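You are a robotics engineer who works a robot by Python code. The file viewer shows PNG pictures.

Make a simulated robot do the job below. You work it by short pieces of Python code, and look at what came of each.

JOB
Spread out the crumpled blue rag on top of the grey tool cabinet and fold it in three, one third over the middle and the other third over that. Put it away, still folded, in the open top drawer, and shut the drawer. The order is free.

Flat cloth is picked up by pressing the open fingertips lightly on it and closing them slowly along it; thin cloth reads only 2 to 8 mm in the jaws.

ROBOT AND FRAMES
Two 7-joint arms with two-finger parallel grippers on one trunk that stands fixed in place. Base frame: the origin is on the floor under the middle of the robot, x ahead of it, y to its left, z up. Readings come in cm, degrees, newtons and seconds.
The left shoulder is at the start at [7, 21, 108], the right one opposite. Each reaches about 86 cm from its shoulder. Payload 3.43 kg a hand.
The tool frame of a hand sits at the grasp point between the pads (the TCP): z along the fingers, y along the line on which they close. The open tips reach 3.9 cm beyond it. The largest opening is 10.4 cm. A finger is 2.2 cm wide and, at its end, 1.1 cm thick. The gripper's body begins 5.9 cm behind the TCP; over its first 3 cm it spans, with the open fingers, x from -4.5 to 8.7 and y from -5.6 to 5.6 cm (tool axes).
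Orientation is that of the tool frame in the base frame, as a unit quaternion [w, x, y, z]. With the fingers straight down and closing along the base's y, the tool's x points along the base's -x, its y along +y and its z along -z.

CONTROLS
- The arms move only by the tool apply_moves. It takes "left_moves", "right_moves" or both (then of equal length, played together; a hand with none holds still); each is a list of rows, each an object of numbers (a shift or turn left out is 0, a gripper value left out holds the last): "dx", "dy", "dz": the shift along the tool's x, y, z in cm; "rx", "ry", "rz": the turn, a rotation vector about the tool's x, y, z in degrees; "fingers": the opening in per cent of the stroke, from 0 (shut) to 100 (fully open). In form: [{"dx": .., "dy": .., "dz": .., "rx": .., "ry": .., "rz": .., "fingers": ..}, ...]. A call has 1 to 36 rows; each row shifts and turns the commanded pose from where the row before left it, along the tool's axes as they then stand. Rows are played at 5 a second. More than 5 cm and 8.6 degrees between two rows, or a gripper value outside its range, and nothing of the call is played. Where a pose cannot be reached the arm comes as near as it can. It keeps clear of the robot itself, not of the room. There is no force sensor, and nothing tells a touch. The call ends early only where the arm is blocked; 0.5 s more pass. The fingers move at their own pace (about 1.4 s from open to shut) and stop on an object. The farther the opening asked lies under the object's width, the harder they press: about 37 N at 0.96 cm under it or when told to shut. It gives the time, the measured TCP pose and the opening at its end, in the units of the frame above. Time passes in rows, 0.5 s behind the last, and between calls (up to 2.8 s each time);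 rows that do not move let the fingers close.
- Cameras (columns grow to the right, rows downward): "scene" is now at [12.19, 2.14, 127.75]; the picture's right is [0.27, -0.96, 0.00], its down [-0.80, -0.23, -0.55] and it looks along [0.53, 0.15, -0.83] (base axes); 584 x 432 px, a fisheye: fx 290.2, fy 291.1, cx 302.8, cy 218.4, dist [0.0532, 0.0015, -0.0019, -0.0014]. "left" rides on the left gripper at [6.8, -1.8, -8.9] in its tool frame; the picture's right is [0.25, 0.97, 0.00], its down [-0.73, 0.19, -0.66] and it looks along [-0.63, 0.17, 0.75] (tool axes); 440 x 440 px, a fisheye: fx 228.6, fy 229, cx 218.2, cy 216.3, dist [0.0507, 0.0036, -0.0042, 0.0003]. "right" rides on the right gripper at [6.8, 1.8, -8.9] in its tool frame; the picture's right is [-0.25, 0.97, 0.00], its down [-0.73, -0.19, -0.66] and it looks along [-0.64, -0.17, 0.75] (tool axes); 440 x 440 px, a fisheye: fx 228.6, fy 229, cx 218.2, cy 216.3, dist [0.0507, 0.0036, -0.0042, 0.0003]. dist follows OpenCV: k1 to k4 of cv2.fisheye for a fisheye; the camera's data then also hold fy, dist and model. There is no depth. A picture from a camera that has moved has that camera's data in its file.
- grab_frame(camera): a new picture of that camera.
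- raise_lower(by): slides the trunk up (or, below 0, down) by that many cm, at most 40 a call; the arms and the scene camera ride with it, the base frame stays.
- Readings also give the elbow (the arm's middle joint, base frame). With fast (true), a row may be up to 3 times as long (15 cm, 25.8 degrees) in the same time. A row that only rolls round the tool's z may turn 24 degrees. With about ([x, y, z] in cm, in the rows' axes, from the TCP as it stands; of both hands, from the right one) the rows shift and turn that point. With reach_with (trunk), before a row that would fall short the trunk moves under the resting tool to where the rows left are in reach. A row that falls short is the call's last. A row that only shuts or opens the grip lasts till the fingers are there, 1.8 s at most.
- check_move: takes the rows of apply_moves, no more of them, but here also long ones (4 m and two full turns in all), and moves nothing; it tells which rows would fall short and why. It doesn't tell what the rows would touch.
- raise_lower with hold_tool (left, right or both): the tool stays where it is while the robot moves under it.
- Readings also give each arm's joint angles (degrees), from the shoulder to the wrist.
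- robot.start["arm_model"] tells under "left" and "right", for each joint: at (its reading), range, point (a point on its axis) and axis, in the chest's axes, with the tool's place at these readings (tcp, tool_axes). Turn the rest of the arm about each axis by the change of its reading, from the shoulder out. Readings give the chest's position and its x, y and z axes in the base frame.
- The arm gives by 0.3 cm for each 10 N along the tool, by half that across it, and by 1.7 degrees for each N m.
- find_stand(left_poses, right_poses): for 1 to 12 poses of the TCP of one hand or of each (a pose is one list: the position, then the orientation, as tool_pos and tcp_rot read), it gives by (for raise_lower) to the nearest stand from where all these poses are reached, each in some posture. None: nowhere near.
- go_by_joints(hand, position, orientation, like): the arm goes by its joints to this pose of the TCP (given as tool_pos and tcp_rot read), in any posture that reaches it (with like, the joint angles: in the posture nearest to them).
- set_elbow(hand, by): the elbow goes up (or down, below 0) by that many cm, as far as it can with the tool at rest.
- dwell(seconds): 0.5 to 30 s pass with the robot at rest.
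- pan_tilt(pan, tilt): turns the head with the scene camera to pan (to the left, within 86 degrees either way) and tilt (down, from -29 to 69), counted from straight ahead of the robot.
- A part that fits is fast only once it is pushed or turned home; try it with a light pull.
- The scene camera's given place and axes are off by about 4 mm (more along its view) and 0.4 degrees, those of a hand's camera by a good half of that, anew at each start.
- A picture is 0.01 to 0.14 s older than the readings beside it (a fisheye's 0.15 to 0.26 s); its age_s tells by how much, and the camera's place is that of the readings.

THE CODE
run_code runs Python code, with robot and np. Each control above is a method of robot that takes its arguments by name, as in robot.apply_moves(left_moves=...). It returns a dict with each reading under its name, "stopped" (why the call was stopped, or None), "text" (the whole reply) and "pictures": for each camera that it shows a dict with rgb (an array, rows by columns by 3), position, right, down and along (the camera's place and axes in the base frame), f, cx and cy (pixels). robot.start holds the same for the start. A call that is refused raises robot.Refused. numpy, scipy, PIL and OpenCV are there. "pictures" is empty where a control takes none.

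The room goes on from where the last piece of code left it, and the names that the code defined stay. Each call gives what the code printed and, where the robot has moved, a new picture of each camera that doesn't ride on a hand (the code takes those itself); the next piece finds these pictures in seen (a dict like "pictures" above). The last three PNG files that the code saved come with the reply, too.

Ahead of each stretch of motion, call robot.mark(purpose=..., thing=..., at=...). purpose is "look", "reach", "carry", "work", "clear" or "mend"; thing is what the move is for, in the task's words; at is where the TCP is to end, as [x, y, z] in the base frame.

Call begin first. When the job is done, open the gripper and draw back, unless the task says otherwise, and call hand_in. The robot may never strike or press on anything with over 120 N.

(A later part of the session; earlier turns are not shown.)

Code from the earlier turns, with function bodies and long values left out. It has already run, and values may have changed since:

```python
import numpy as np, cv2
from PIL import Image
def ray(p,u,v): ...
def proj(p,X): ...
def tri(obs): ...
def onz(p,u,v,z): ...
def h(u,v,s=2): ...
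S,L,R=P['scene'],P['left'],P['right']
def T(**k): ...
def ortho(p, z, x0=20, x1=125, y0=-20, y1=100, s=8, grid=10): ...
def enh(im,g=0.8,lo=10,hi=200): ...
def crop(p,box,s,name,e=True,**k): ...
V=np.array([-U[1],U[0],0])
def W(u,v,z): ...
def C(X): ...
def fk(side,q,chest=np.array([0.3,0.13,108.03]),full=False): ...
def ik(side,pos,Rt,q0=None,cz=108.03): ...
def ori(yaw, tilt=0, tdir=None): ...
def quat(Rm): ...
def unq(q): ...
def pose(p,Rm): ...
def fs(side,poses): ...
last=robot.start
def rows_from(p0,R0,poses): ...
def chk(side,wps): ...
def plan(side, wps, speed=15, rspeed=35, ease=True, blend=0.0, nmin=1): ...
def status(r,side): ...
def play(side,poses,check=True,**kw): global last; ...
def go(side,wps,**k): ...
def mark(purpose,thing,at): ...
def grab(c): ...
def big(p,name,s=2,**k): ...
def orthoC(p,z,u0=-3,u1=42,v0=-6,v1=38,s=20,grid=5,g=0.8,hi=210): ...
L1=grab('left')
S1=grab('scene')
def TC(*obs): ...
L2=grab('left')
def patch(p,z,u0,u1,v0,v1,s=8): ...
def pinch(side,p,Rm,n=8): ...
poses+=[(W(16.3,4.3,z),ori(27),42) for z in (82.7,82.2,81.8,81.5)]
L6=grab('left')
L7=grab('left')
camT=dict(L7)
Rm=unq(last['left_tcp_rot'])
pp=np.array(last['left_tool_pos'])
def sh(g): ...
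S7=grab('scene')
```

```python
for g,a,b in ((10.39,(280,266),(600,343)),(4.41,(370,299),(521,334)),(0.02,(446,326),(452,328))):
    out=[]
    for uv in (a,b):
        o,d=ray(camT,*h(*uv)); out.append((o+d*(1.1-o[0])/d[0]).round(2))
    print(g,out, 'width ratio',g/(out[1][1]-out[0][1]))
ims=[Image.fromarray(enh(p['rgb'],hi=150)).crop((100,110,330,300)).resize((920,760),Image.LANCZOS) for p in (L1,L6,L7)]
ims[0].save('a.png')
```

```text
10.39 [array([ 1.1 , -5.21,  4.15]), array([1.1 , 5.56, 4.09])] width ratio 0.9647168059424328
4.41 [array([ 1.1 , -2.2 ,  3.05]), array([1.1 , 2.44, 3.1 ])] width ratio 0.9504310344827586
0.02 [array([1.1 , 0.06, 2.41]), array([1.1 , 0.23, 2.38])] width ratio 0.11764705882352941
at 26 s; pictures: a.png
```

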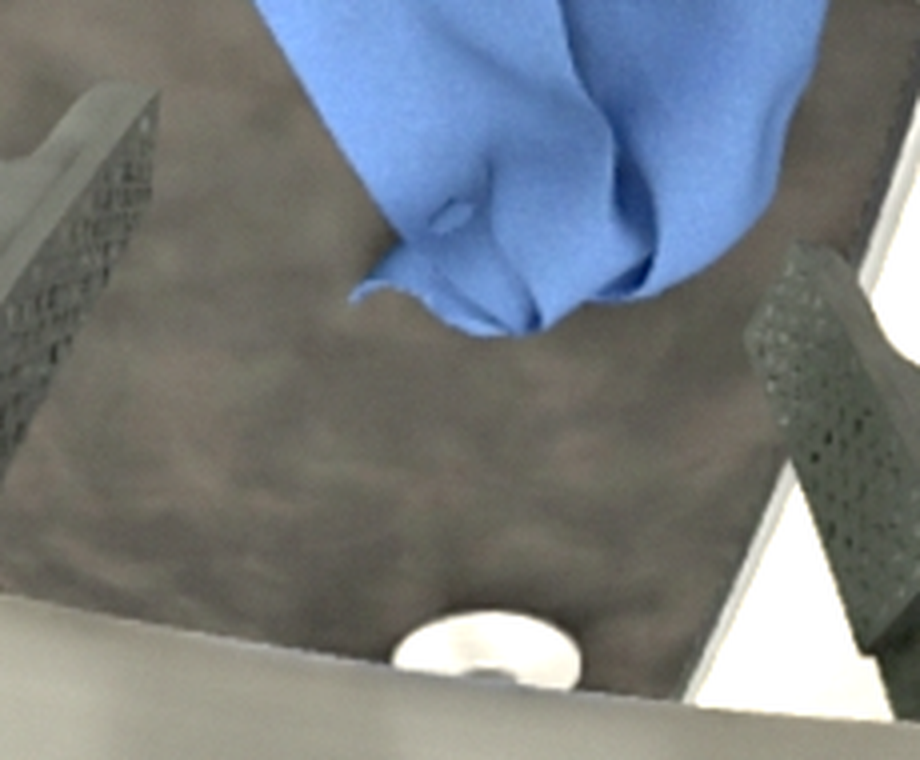

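```python
ZM=79.1
def tipz(f): return 3.9-0.163*10.39*(1-f/100)
def tcp(tip,Rm,f): return np.asarray(tip,float)-Rm[:,2]*tipz(f)
def pinch_rows(tip,Rm,f0,n=9,hold=2):
    fs_=[f0*(1-(i+1)/n) for i in range(n)]+[0.]*hold
    return [(tcp(tip,Rm,f),Rm,f) for f in fs_]
Rg=ori(27); tip=W(16.3,4.3,ZM-0.3)
mark('mend','blue rag',tcp(tip,Rg,0))
poses=[(tcp(W(16.3,4.3,ZM+dz),Rg,f),Rg,f) for dz,f in ((0.8,0),(1.1,14),(1.1,28),(1.0,42),(0.6,42),(0.1,42),(-0.25,42),(-0.3,42))]
poses+=pinch_rows(tip,Rg,42)
play('left',poses)
L8=grab('left'); big(L8,'a.png',hi=170)
```

```text
t=69.2 left pos [51.4  45.04 81.3 ] cab [16.18  4.05 81.3 ] err [-0.26 -0.09  0.29] aerr 0.3 gap 0.02 q [-57.2, 134.5, 24.8, 85.7, -50.9, 24.7, 152.9] chest z 108.01 stopped None
at 69 s; pictures: scene, a.png
```

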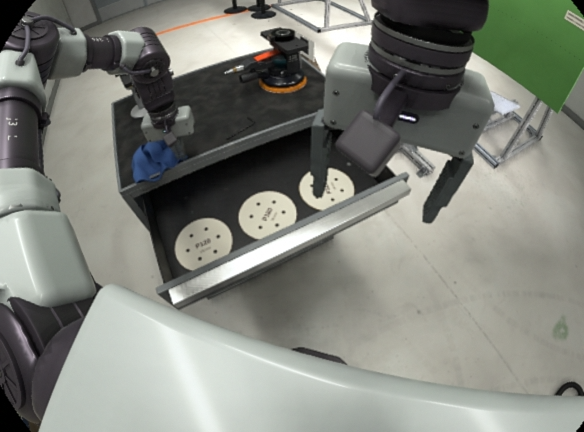

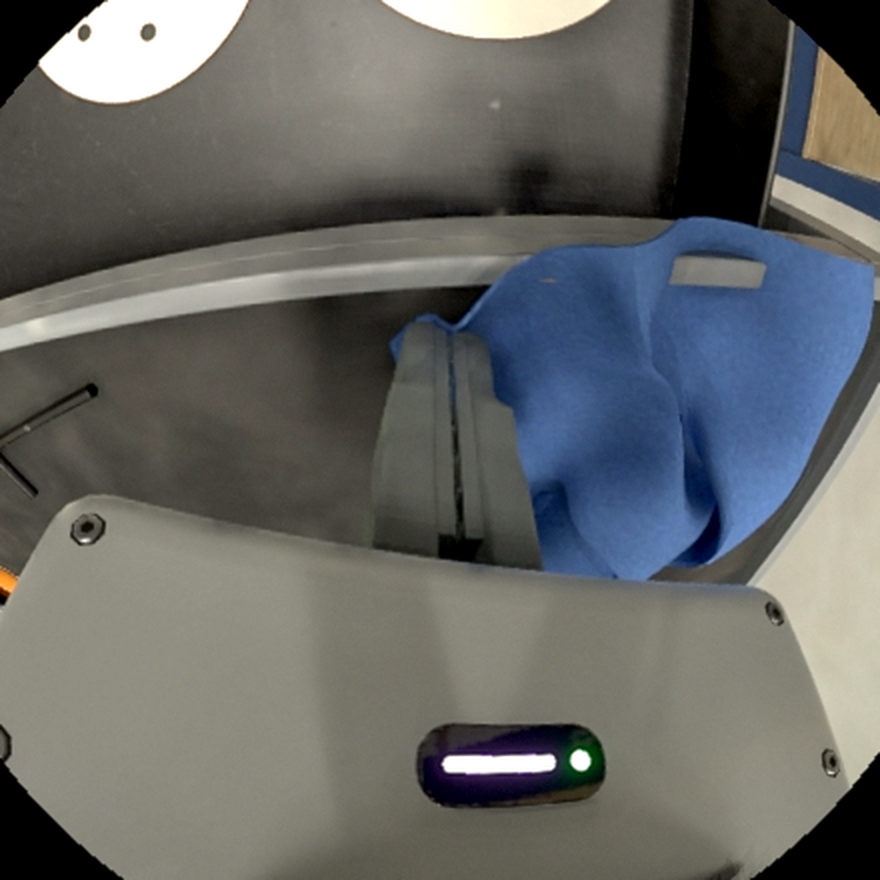

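```python
crop(L8,(150,120,290,230),7,'b.png',hi=150,g=1)
mark('work','blue rag',W(16,5,86))
go('left',[(W(16,5,86),Rg,0)],speed=8)
L9=grab('left'); big(L9,'a.png',hi=170)
```

```text
t=70.9 left pos [51.84 45.81 86.06] cab [15.94  4.91 86.06] err [-0.11 -0.02  0.06] aerr 0.3 gap 0.02 q [-51.0, 135.5, 23.3, 84.4, -55.3, 29.6, 150.1] chest z 108.0 stopped None
at 71 s; pictures: scene, b.png, a.png
```

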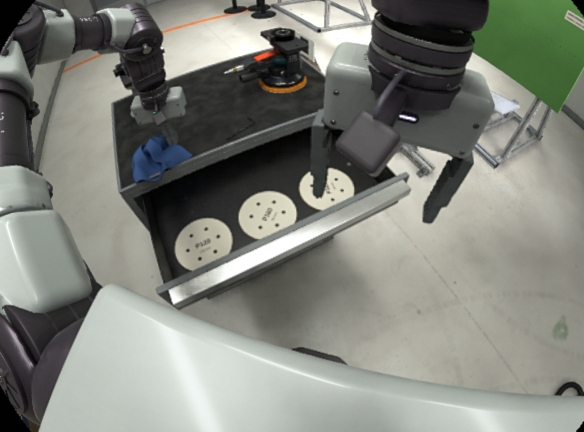

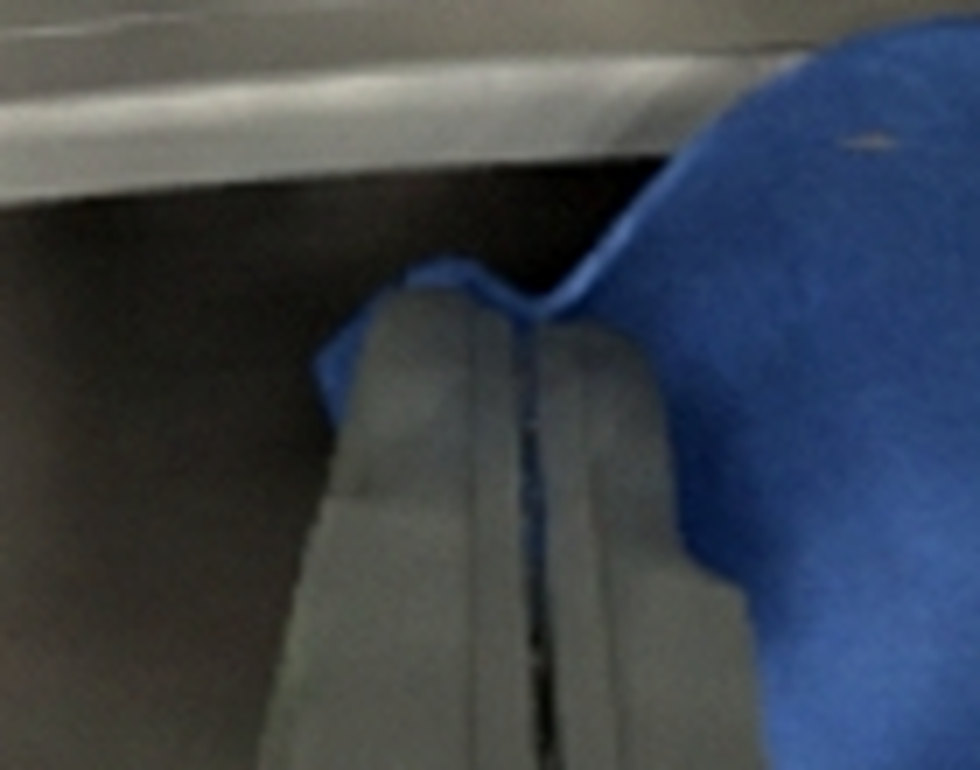

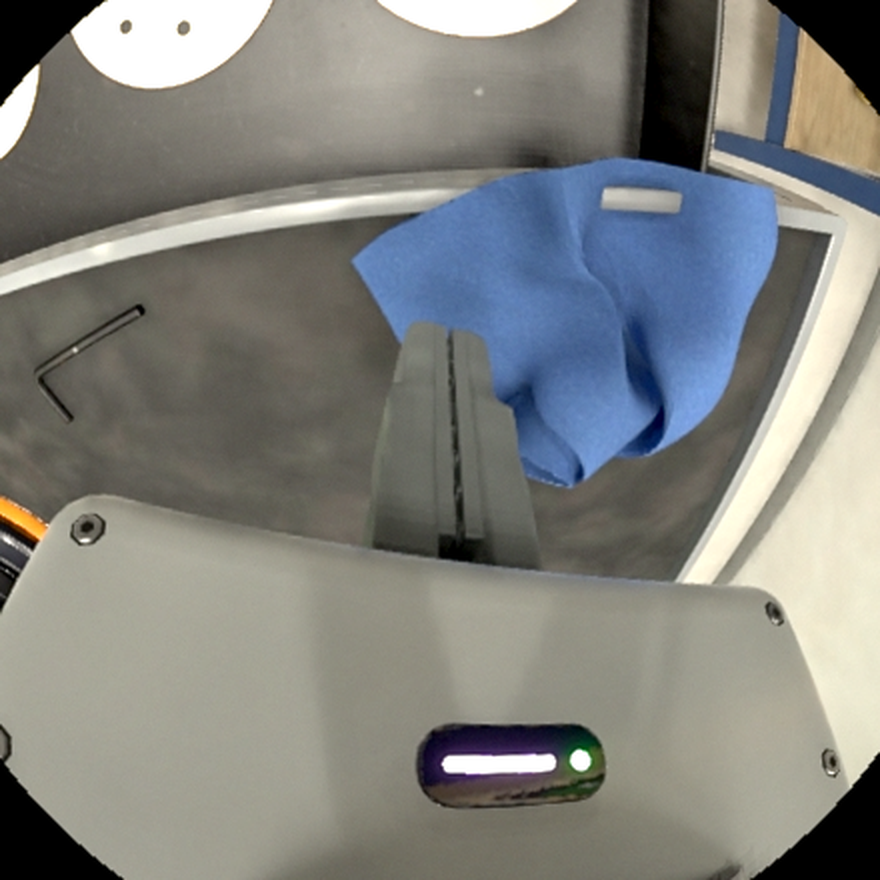

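```python
S9=grab('scene')
def tile(items,name,size=480):
    ims=[]
    for p,X,half in items:
        uv=proj(p,X); d=np.linalg.norm(X-p['position']); hp=int(round(half/d*p['f']))
        u0,v0=int(uv[0])-hp,int(uv[1])-hp
        im=Image.fromarray(enh(p['rgb'],hi=170,g=0.9)).crop((u0,v0,u0+2*hp,v0+2*hp)).resize((size,size),Image.BICUBIC)
        print('origin',u0,v0,'scale',size/(2*hp)); ims.append(np.array(im))
    while len(ims)%2: ims.append(ims[0]*0)
    Image.fromarray(np.vstack([np.hstack(ims[i:i+2]) for i in range(0,len(ims),2)])).save(name)
X=W(13,11.5,81)
tile([(L,X,6),(L1,X,6),(L2,X,6),(S1,X,6),(L6,X,6),(S9,X,6)],'a.png')
```

```text
origin 240 183 scale 8.0
origin 160 128 scale 4.8
origin 190 161 scale 3.582089552238806
origin 139 120 scale 10.909090909090908
origin 187 192 scale 3.076923076923077
origin 138 120 scale 10.909090909090908
at 71 s; pictures: a.png
```

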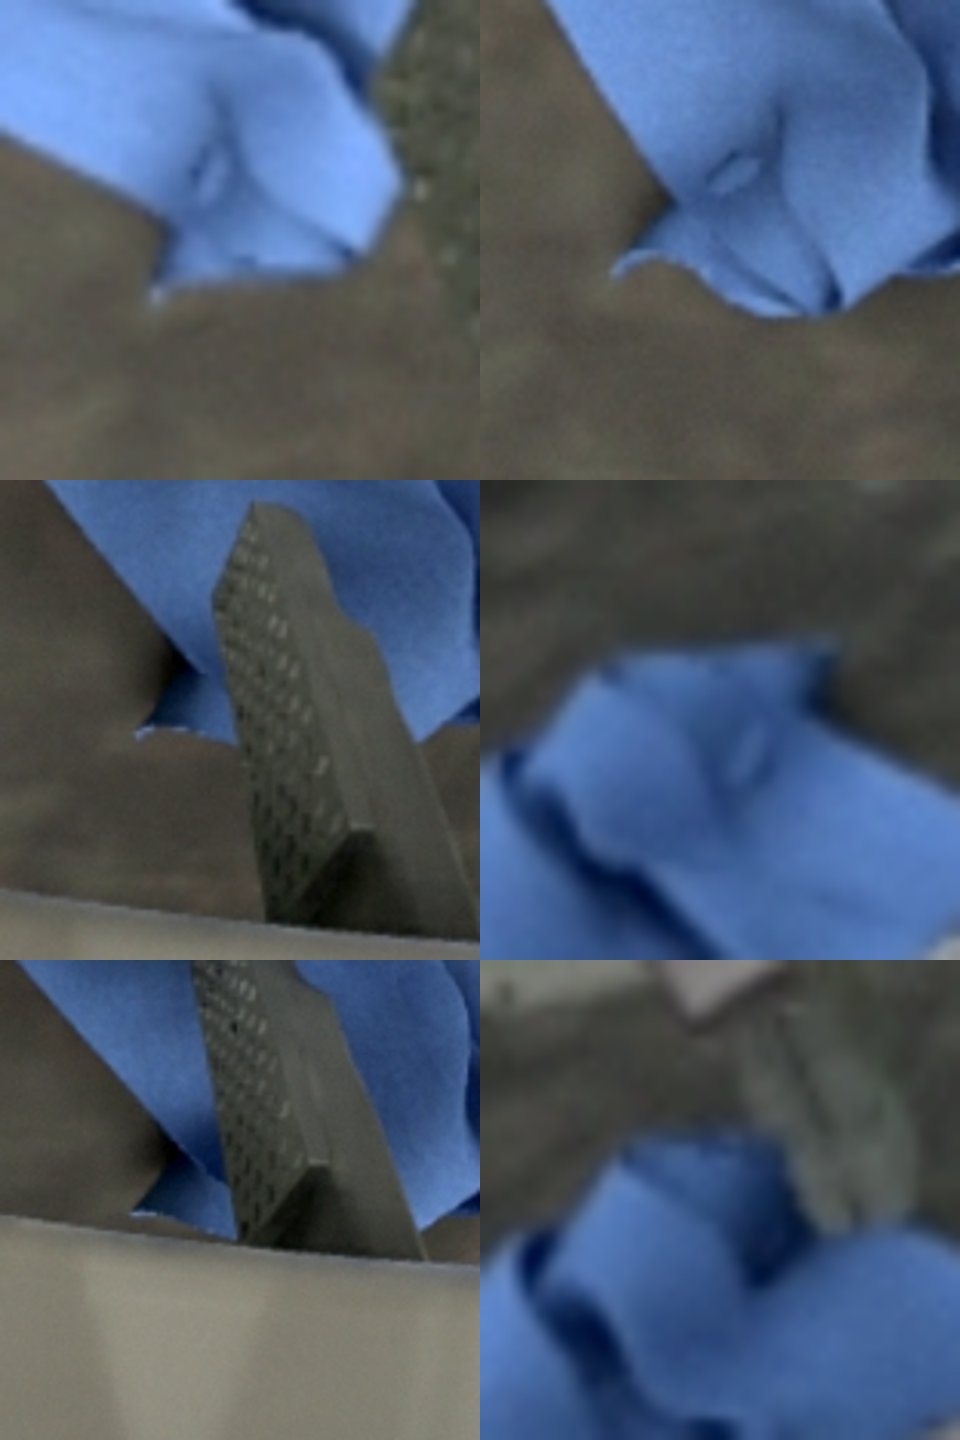

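```python
crop(S9,(122,112,212,192),11,'a.png',hi=150,g=1)
crop(L9,(160,65,400,255),4,'b.png',hi=170,g=1)
print('corner',TC((L9,*h(352,261)),(S9,193,155.3)))
print('C2',TC((L1,160+135/4.8-.5,128+275/4.8-.5),(L2,190+137/3.582-.5,161+257/3.582-.5),(L,240+155/8-.5,183+298/8-.5),(S1,139+355/10.91-.5,120+168/10.91-.5)))
print('top',TC((L1,160+360/4.8-.5,128+308/4.8-.5),(L,240+362/8-.5,183+255/8-.5),(S1,139+115/10.91-.5,120+188/10.91-.5)))
```

```text
corner (array([19.29,  3.47, 79.28]), [0.43, 0.43])
C2 (array([15.79, 12.2 , 81.12]), [0.3, 0.36, 0.31, 0.52])
top (array([10.54, 10.5 , 84.48]), [0.17, 0.5, 0.48])
at 71 s; pictures: a.png, b.png
```

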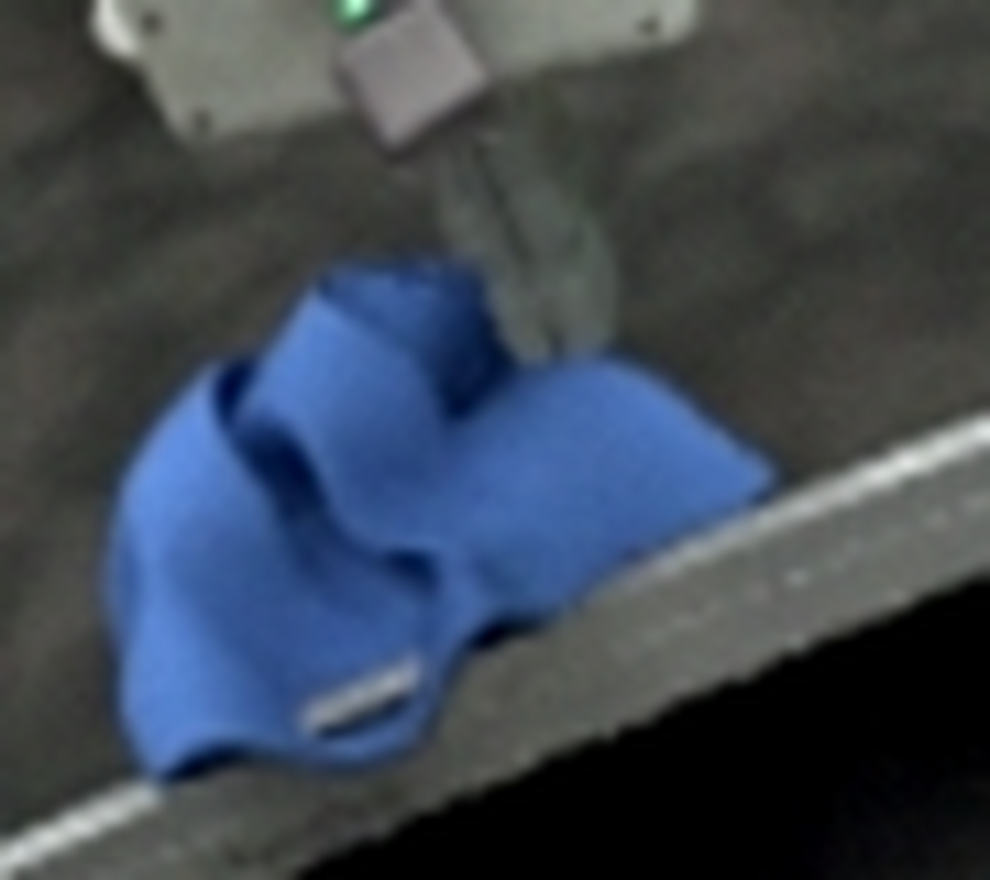

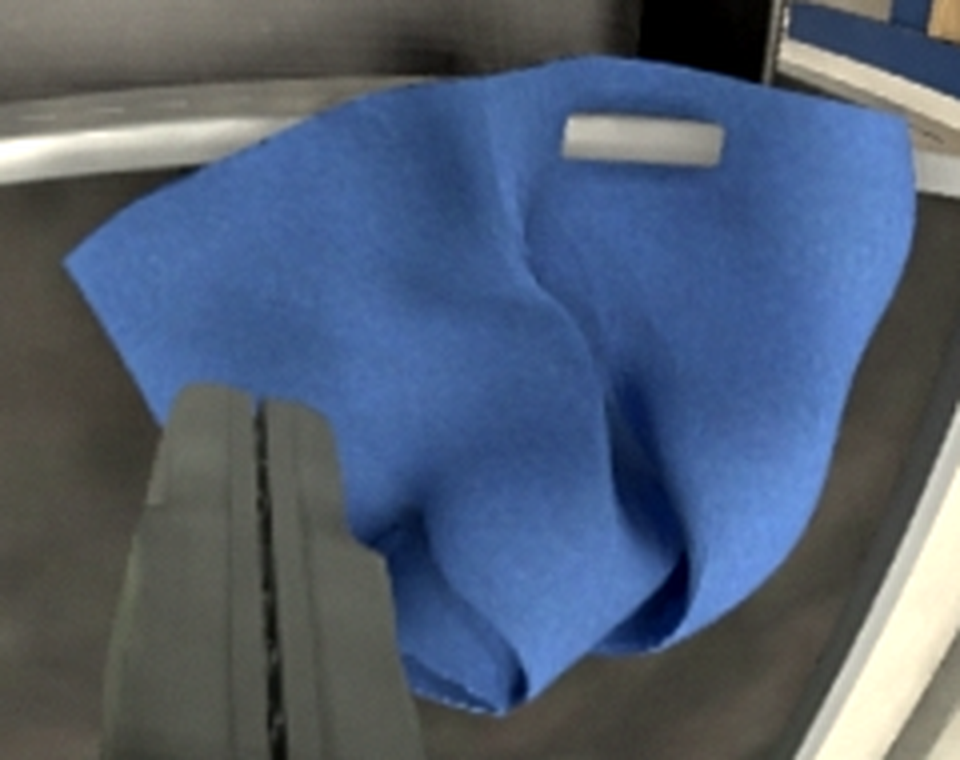

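```python
Rg=ori(-12)
mark('mend','blue rag',tcp(W(16.05,6.35,ZM-0.3),Rg,0))
go('left',[(tcp(W(16.05,6.35,ZM+4.2),Rg,62),Rg,62)],speed=10,rspeed=35)
L10=grab('left'); big(L10,'a.png',hi=170); orthoC(L10,79.3,u0=0,u1=30,v0=-4,v1=20,s=32).save('b.png')
```

```text
t=73.0 left pos [52.83 46.72 86.68] cab [15.98  6.25 86.68] err [-0.12 -0.02  0.12] aerr 0.3 gap 6.44 q [-50.1, 139.7, 15.4, 81.5, -47.5, 35.2, 113.2] chest z 108.01 stopped None
at 73 s; pictures: scene, a.png, b.png
```

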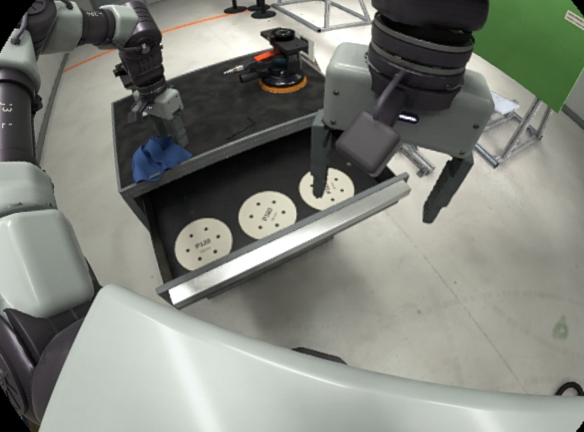

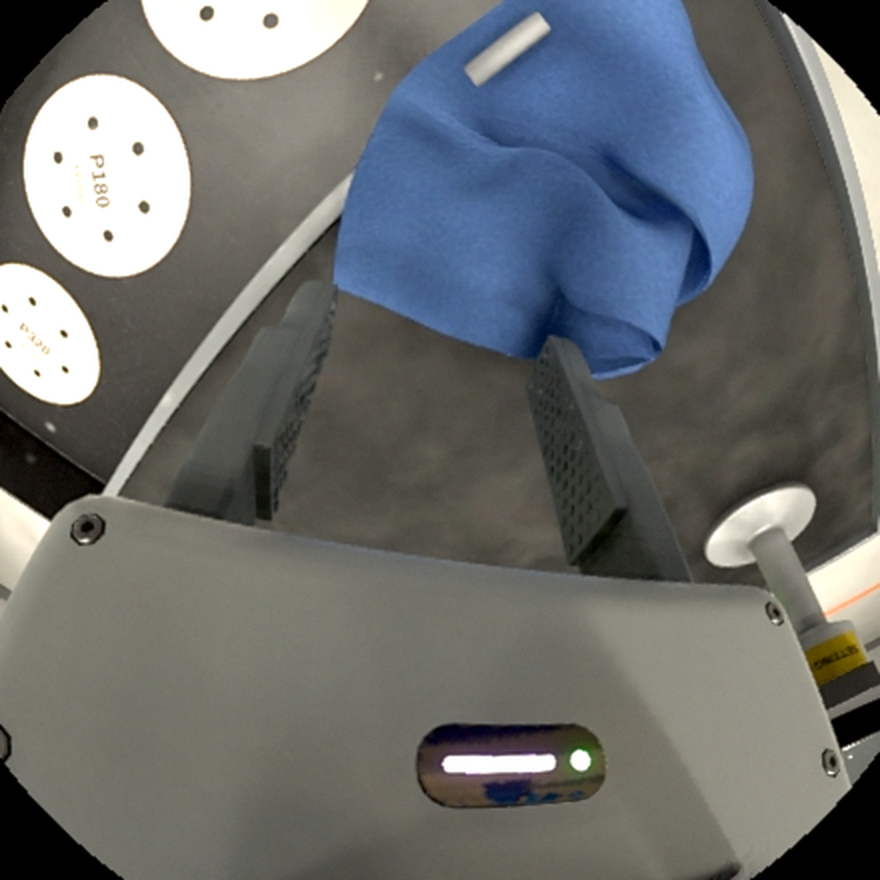

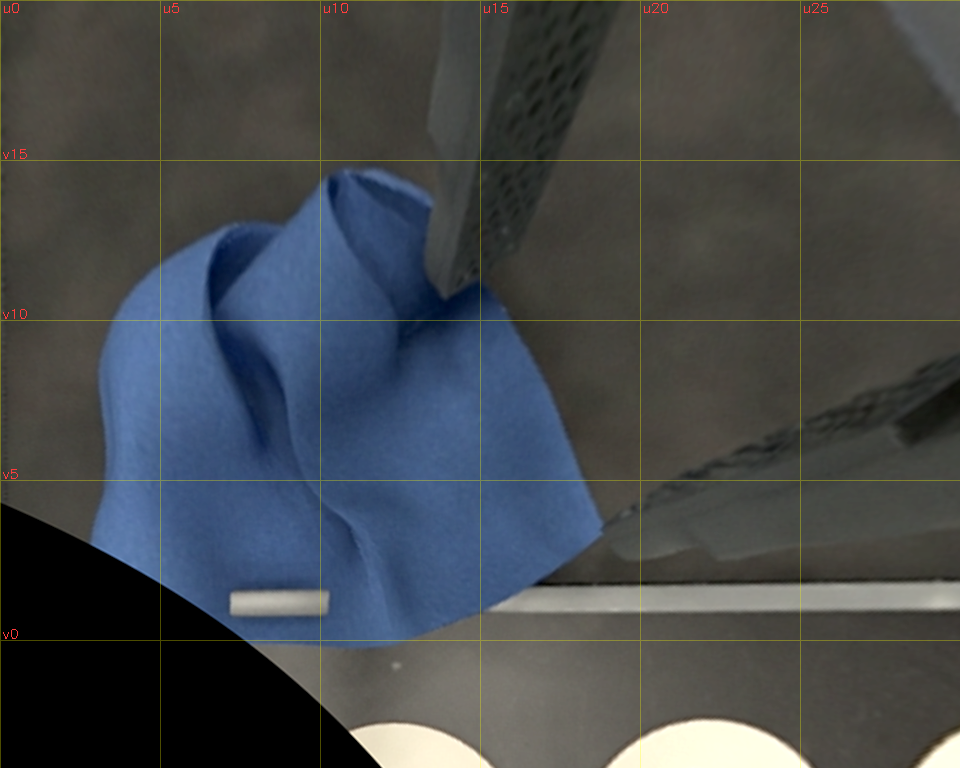

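```python
def tips_path(side,wps,**k):
    # waypoints given for the fingertips: (tip,R,f)
    return plan(side,[(tcp(t,Rm,f),Rm,f) for t,Rm,f in wps],**k)
tip=W(16.05,6.45,ZM-0.2)
t0=last['t']
poses=tips_path('left',[(tip,Rg,62)],speed=5)+pinch_rows(tip,Rg,62,n=12)
play('left',poses); print(len(poses))
L11=grab('left'); big(L11,'a.png',hi=170)
```

```text
t=126.1 left pos [53.01 46.75 81.28] cab [16.08  6.4  81.28] err [-0.01 -0.06  0.17] aerr 0.4 gap 0.24 q [-57.7, 138.7, 17.2, 79.9, -43.5, 31.2, 114.5] chest z 108.01 stopped None
21
at 126 s; pictures: scene, a.png
```

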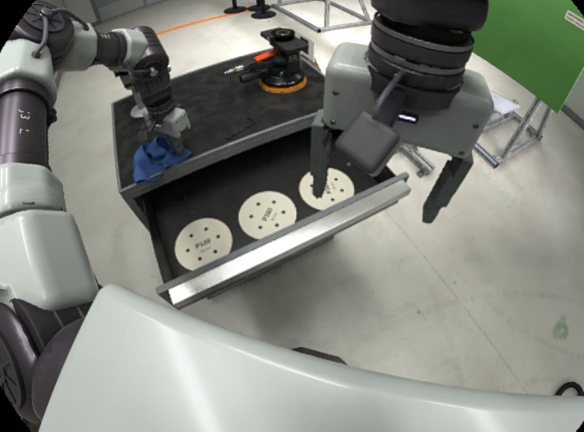

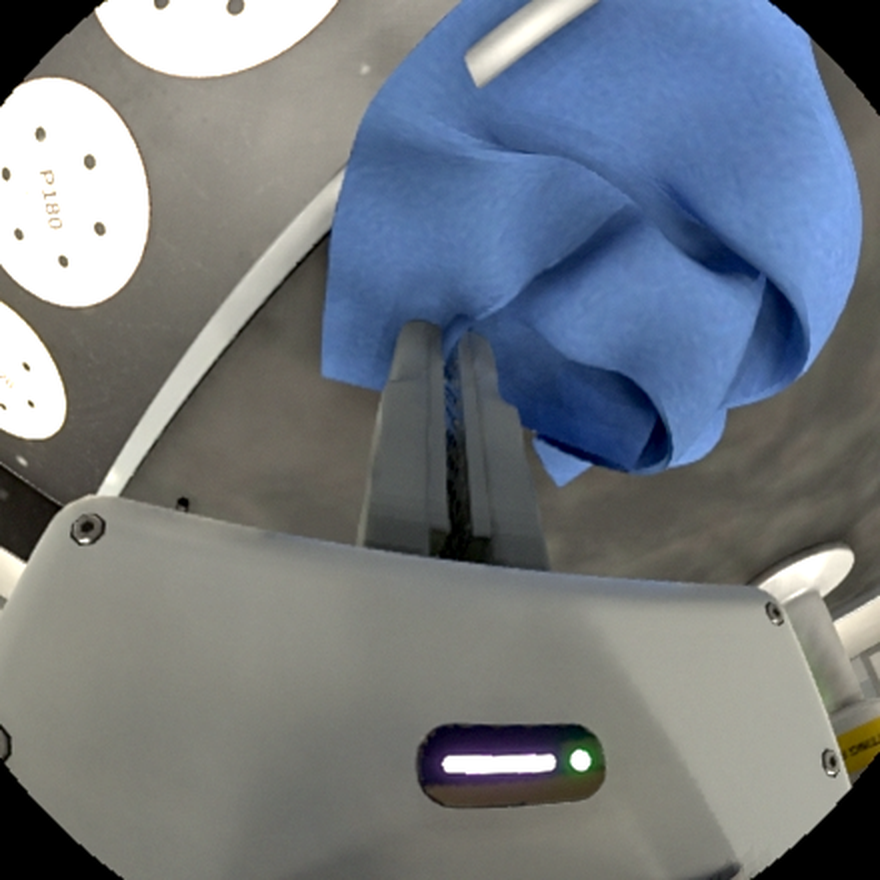

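```python
mark('work','blue rag',W(13,5,103))
print(robot.grab_frame(camera='left')['text'])
go('left',[(W(15.5,6,87),Rg,0),(W(13,5,103),ori(0),0)],speed=12,blend=3)
L12=grab('left'); S12=grab('scene'); big(L12,'a.png',hi=200); crop(S12,(70,30,250,200),5,'b.png',hi=200)
```

```text
taken
t=129.0 left pos [ 49.61  48.07 103.18] cab [ 12.77   4.89 103.18] err [-0.24  0.09  0.18] aerr 0.3 gap 0.24 q [-32.5, 143.4, 14.3, 75.7, -70.3, 49.0, 107.6] chest z 108.0 stopped None
at 129 s; pictures: scene, a.png, b.png
```

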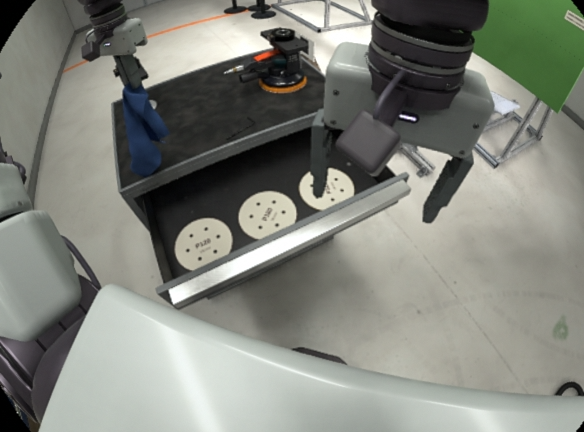

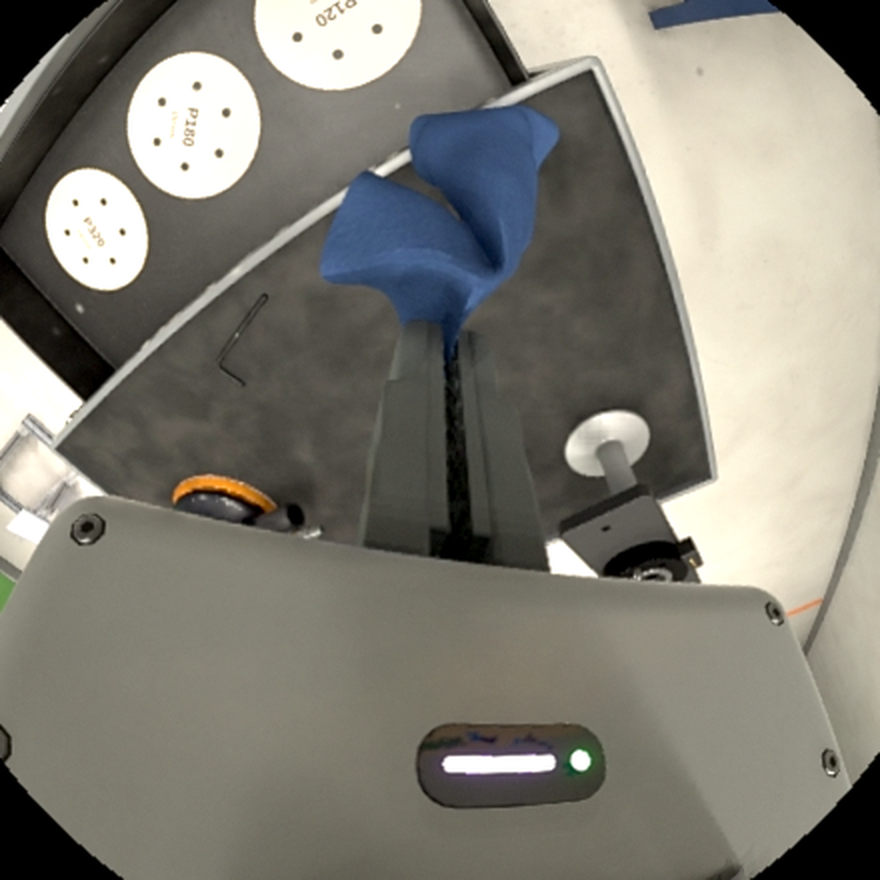

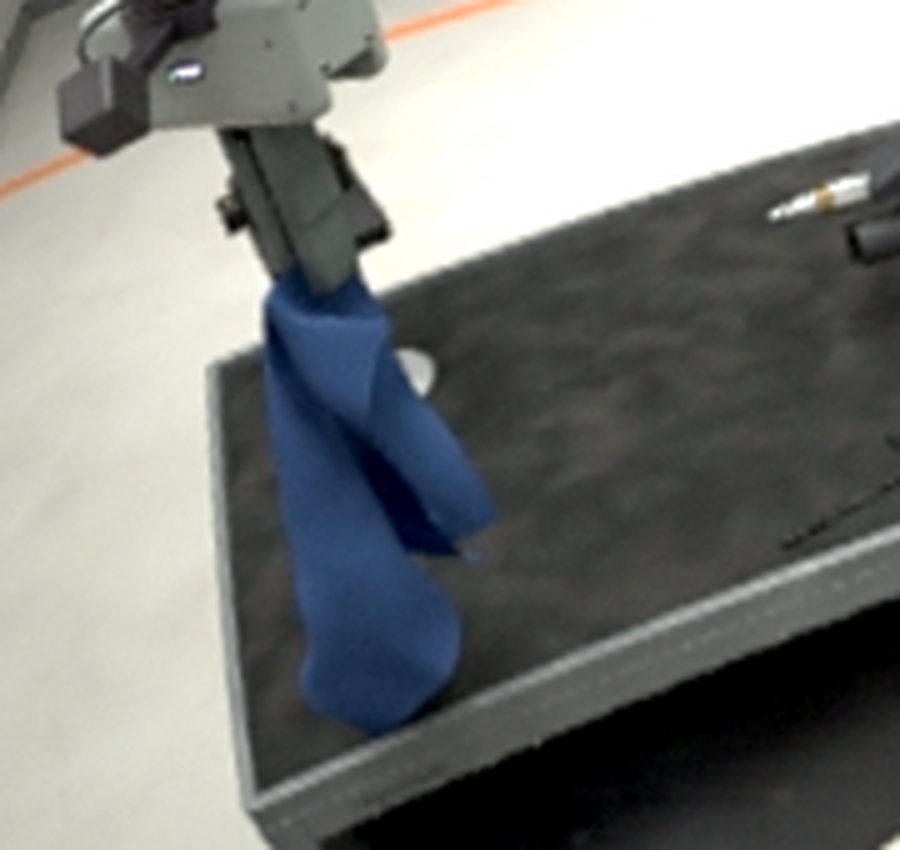

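```python
R2=ori(5,20,35)
mark('work','blue rag',tcp(W(13,8,111),R2,0))
play('left',tips_path('left',[(W(13,8,111),R2,0)],speed=12))
L13=grab('left'); S13=grab('scene'); R13=grab('right'); big(L13,'a.png',hi=200); crop(S13,(60,10,240,200),5,'b.png',hi=200); big(R13,'c.png')
```

```text
t=131.1 left pos [ 51.51  49.65 113.36] cab [ 12.96   7.35 113.36] err [0.13 0.01 0.29] aerr 0.4 gap 0.24 q [-20.5, 144.6, 16.9, 78.0, -70.5, 36.1, 115.5] chest z 108.0 stopped None
at 131 s; pictures: scene, a.png, b.png, c.png
```

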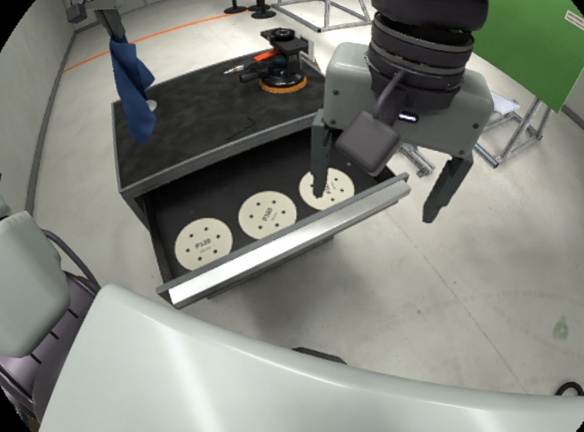

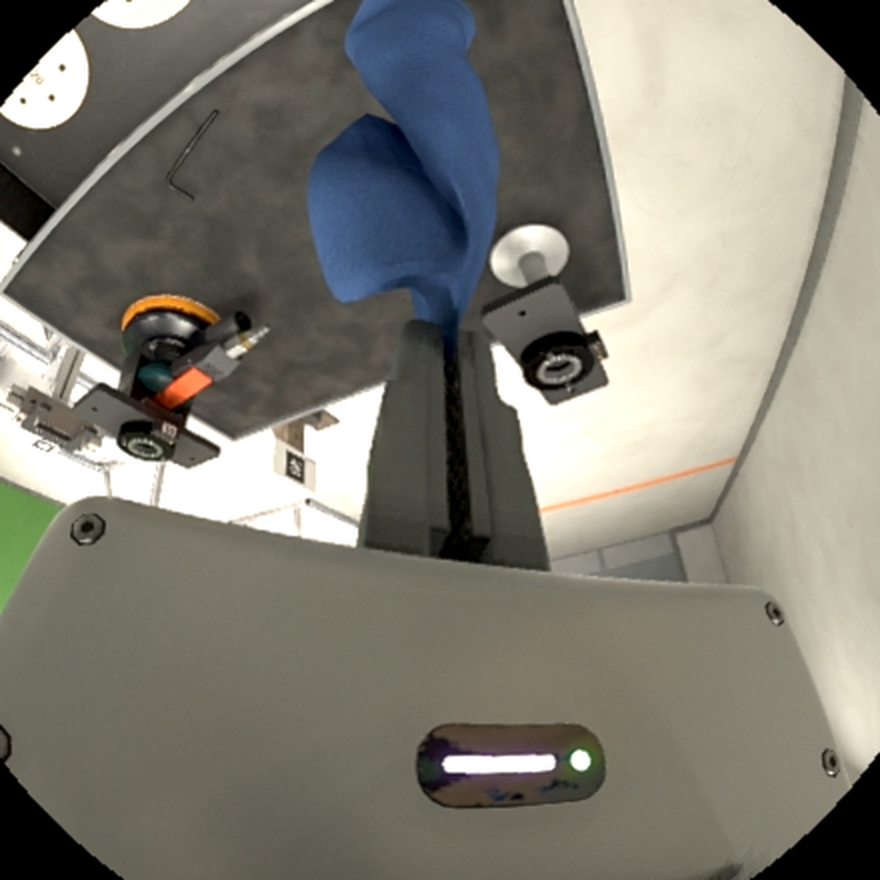

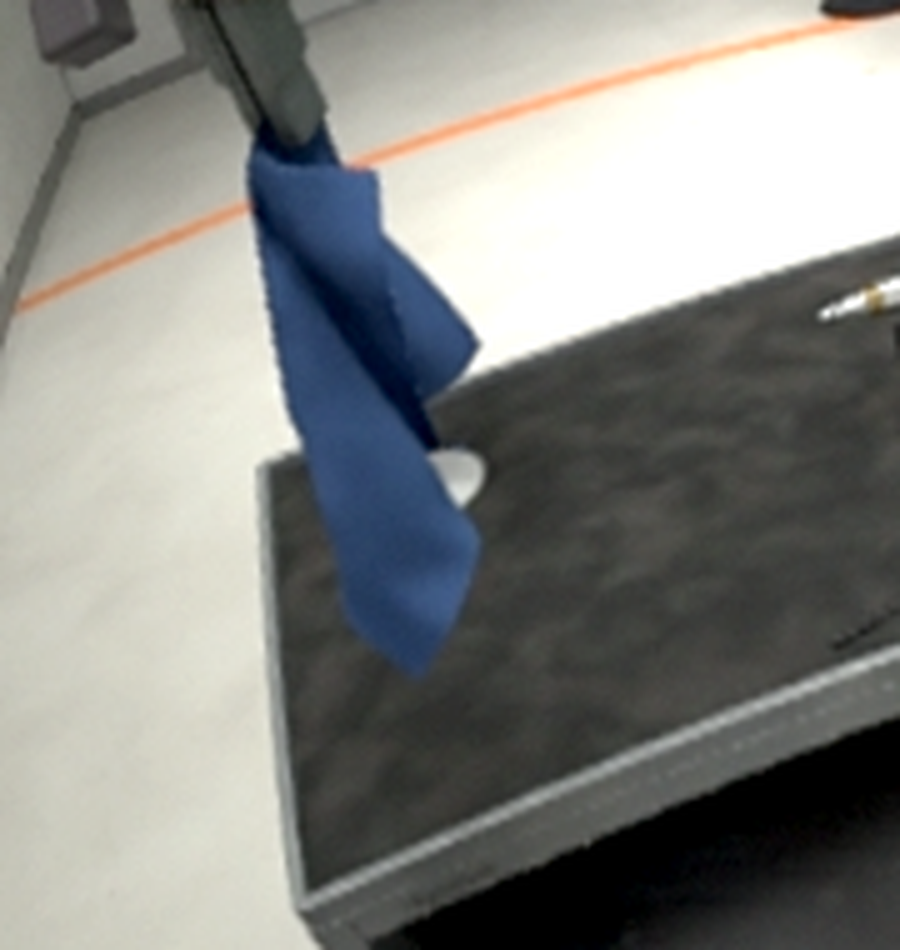

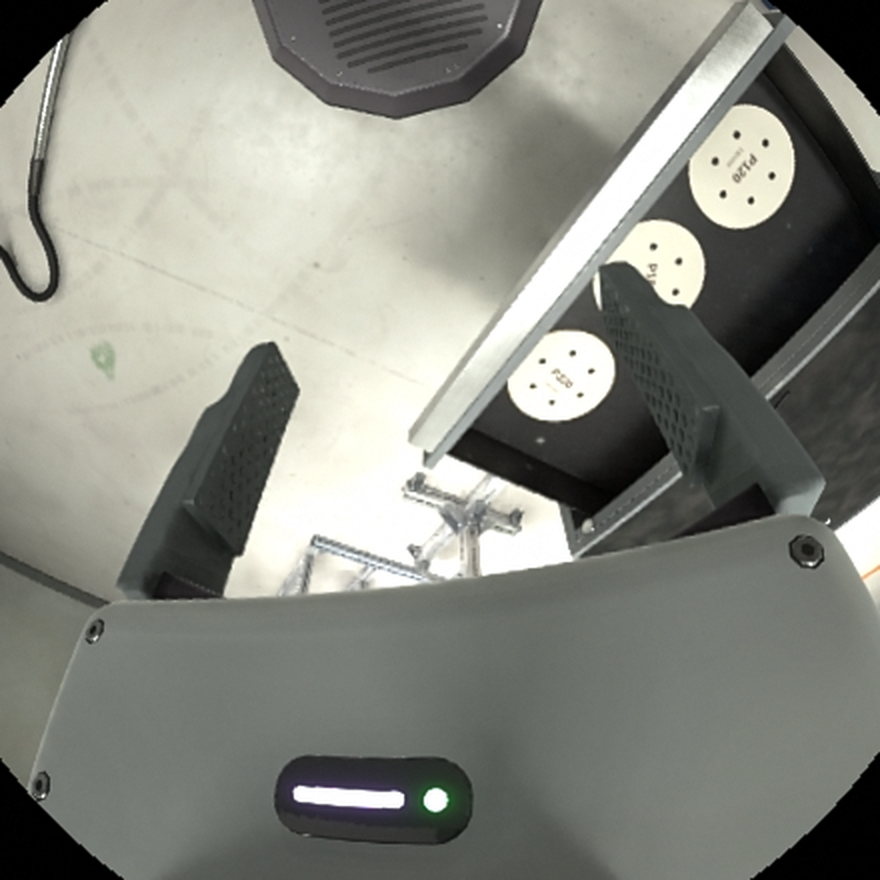

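```python
r=robot.grab_frame(camera='scene'); print(r['text'], r.get('t'))
S14=r['pictures']['scene']; L14=grab('left')
crop(S14,(90,25,180,155),8,'b.png',hi=170,g=0.8); crop(L14,(130,0,290,190),5,'a.png',hi=150,g=0.9)
def onplane(p,u,v,X0,n):
    o,d=ray(p,u,v); return o+d*((X0-o)@n)/(d@n)
for nm,uv in (('bottom',(420,680)),('right',(480,540)),('corner',(378,172)),('lobe',(481,343)),('lobe low',(438,450)),('tips',(295,142))):
    print(nm,C(onplane(S14,60+uv[0]/5-.5,10+uv[1]/5-.5,W(13,8,100),V)).round(1))
print('plate',TC((L12,*h(560,527)),(L13,*h(483,313))),TC((L12,*h(645,485)),(L13,*h(557,276))),TC((L12,*h(652,572)),(L13,*h(560,367))))
```

```text
taken None
bottom [ 9.1  8.  84.7]
right [14.6  8.  90.8]
corner [ 16.2   8.  108.8]
lobe [ 17.8   8.  100. ]
lobe low [14.4  8.  95.9]
tips [ 13.6   8.  111.2]
plate (array([15.  , 26.99, 91.68]), [0.04, 0.04]) (array([ 8.02, 25.28, 92.05]), [0.03, 0.03]) (array([ 9.9 , 37.13, 92.5 ]), [0.26, 0.26])
at 134 s; pictures: b.png, a.png
```

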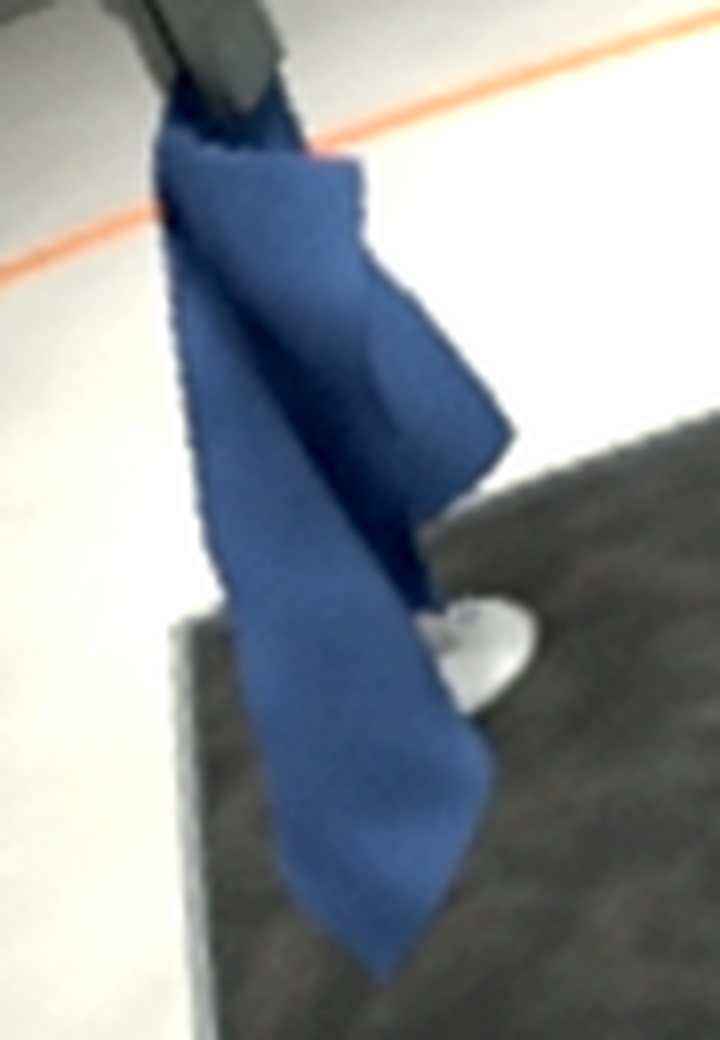

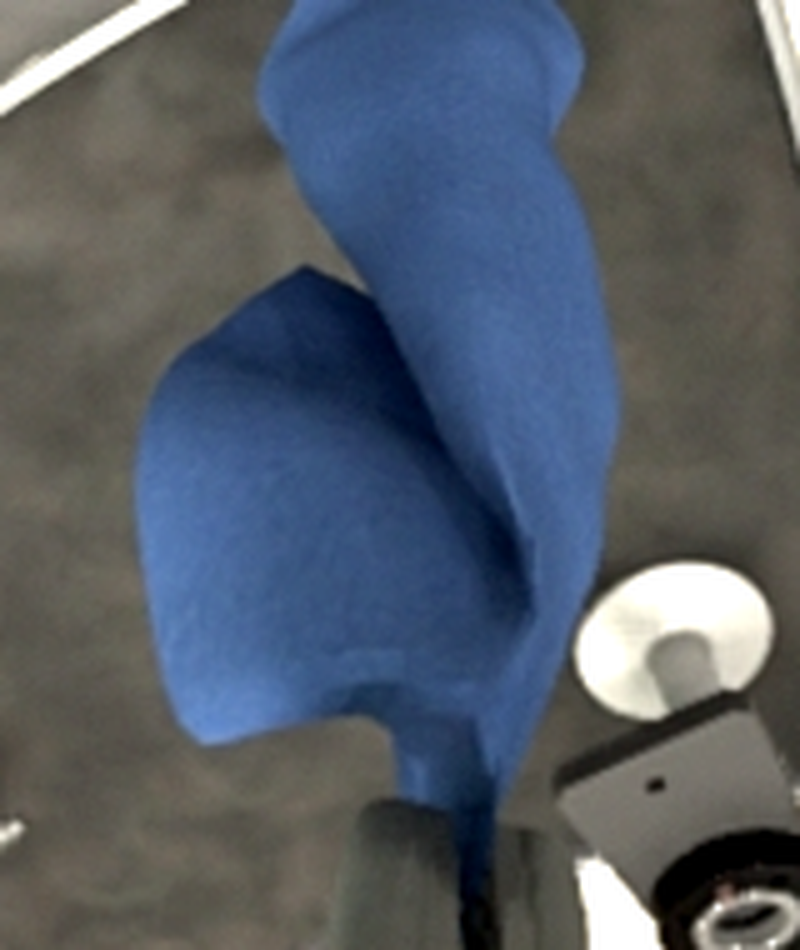

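```python
def cl(x,y,o=(130,0),s=5): return (o[0]+x/s-.5,o[1]+y/s-.5)
def cs(x,y,o=(90,25),s=8): return (o[0]+x/s-.5,o[1]+y/s-.5)
print('C1',TC((L14,*cl(205,742)),(S14,*cs(360,160))))
print('lobe right',TC((L14,*cl(260,95)),(S14,*cs(493,770))))
print('lobe left',TC((L14,*cl(582,60)),(S14,*cs(278,860))))
for nm,q in (('a',(515,435)),('b',(440,610)),('c',(470,615))):
    print('C4?',nm,TC((L14,*cl(305,265)),(S14,*cs(*q))),TC((L14,*cl(175,355)),(S14,*cs(*q))),TC((L14,*cl(135,470)),(S14,*cs(*q))))
crop(S14,(110,55,170,125),14,'b.png',lo=0,hi=110,g=0.7)
crop(S12,(110,90,180,180),11,'a.png',lo=0,hi=110,g=0.7)
```

```text
C1 (array([ 15.76,   6.54, 108.86]), [0.44, 0.44])
lobe right (array([13.46,  2.96, 93.34]), [0.41, 0.41])
lobe left (array([ 6.95,  5.25, 92.12]), [0.16, 0.16])
C4? a (array([ 15.17,   4.7 , 100.88]), [2.39, 2.39]) (array([ 16.46,   4.93, 100.92]), [1.12, 1.12]) (array([ 17.31,   6.24, 100.73]), [0.15, 0.15])
C4? b (array([13.7 ,  5.58, 97.04]), [0.3, 0.3]) (array([15.07,  5.16, 97.94]), [1.14, 1.14]) (array([15.86,  6.05, 98.31]), [2.24, 2.24])
C4? c (array([14.09,  5.89, 96.32]), [0.58, 0.58]) (array([15.53,  5.53, 97.16]), [0.93, 0.93]) (array([16.37,  6.52, 97.48]), [2.06, 2.06])
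at 134 s; pictures: b.png, a.png
```

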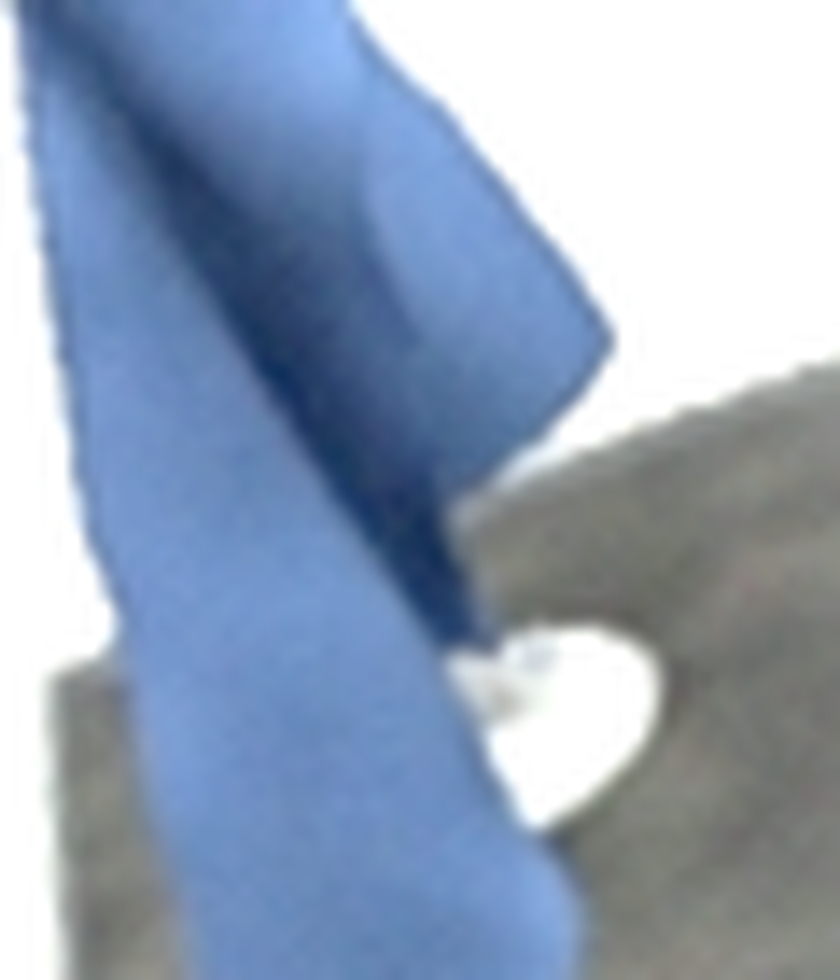

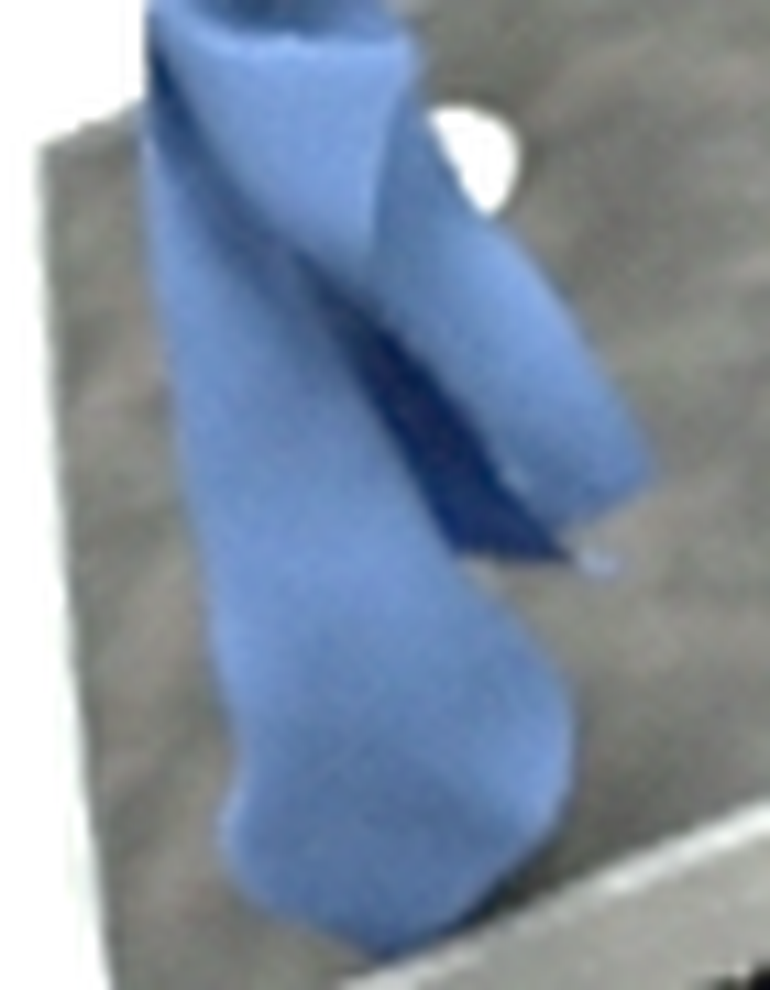

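```python
mark('work','blue rag',tcp(W(20,21,80.5),ori(38,25,35),0))
play('left',tips_path('left',[(W(10,7,103),ori(8,20,35),0),(W(13,11,97.5),ori(18,20,35),0),(W(16.5,15,91),ori(30,22,35),0)],speed=10,blend=2))
L15=grab('left'); S15=grab('scene'); big(L15,'a.png',hi=170); crop(S15,(100,60,230,200),7,'b.png',lo=0,hi=150,g=0.8)
```

```text
t=137.2 left pos [58.68 51.89 93.1 ] cab [16.36 14.05 93.1 ] err [-0.1  -0.09  0.05] aerr 0.2 gap 0.24 q [-46.0, 134.4, 25.1, 79.3, -54.0, 14.2, 149.0] chest z 108.0 stopped None
at 137 s; pictures: scene, a.png, b.png
```

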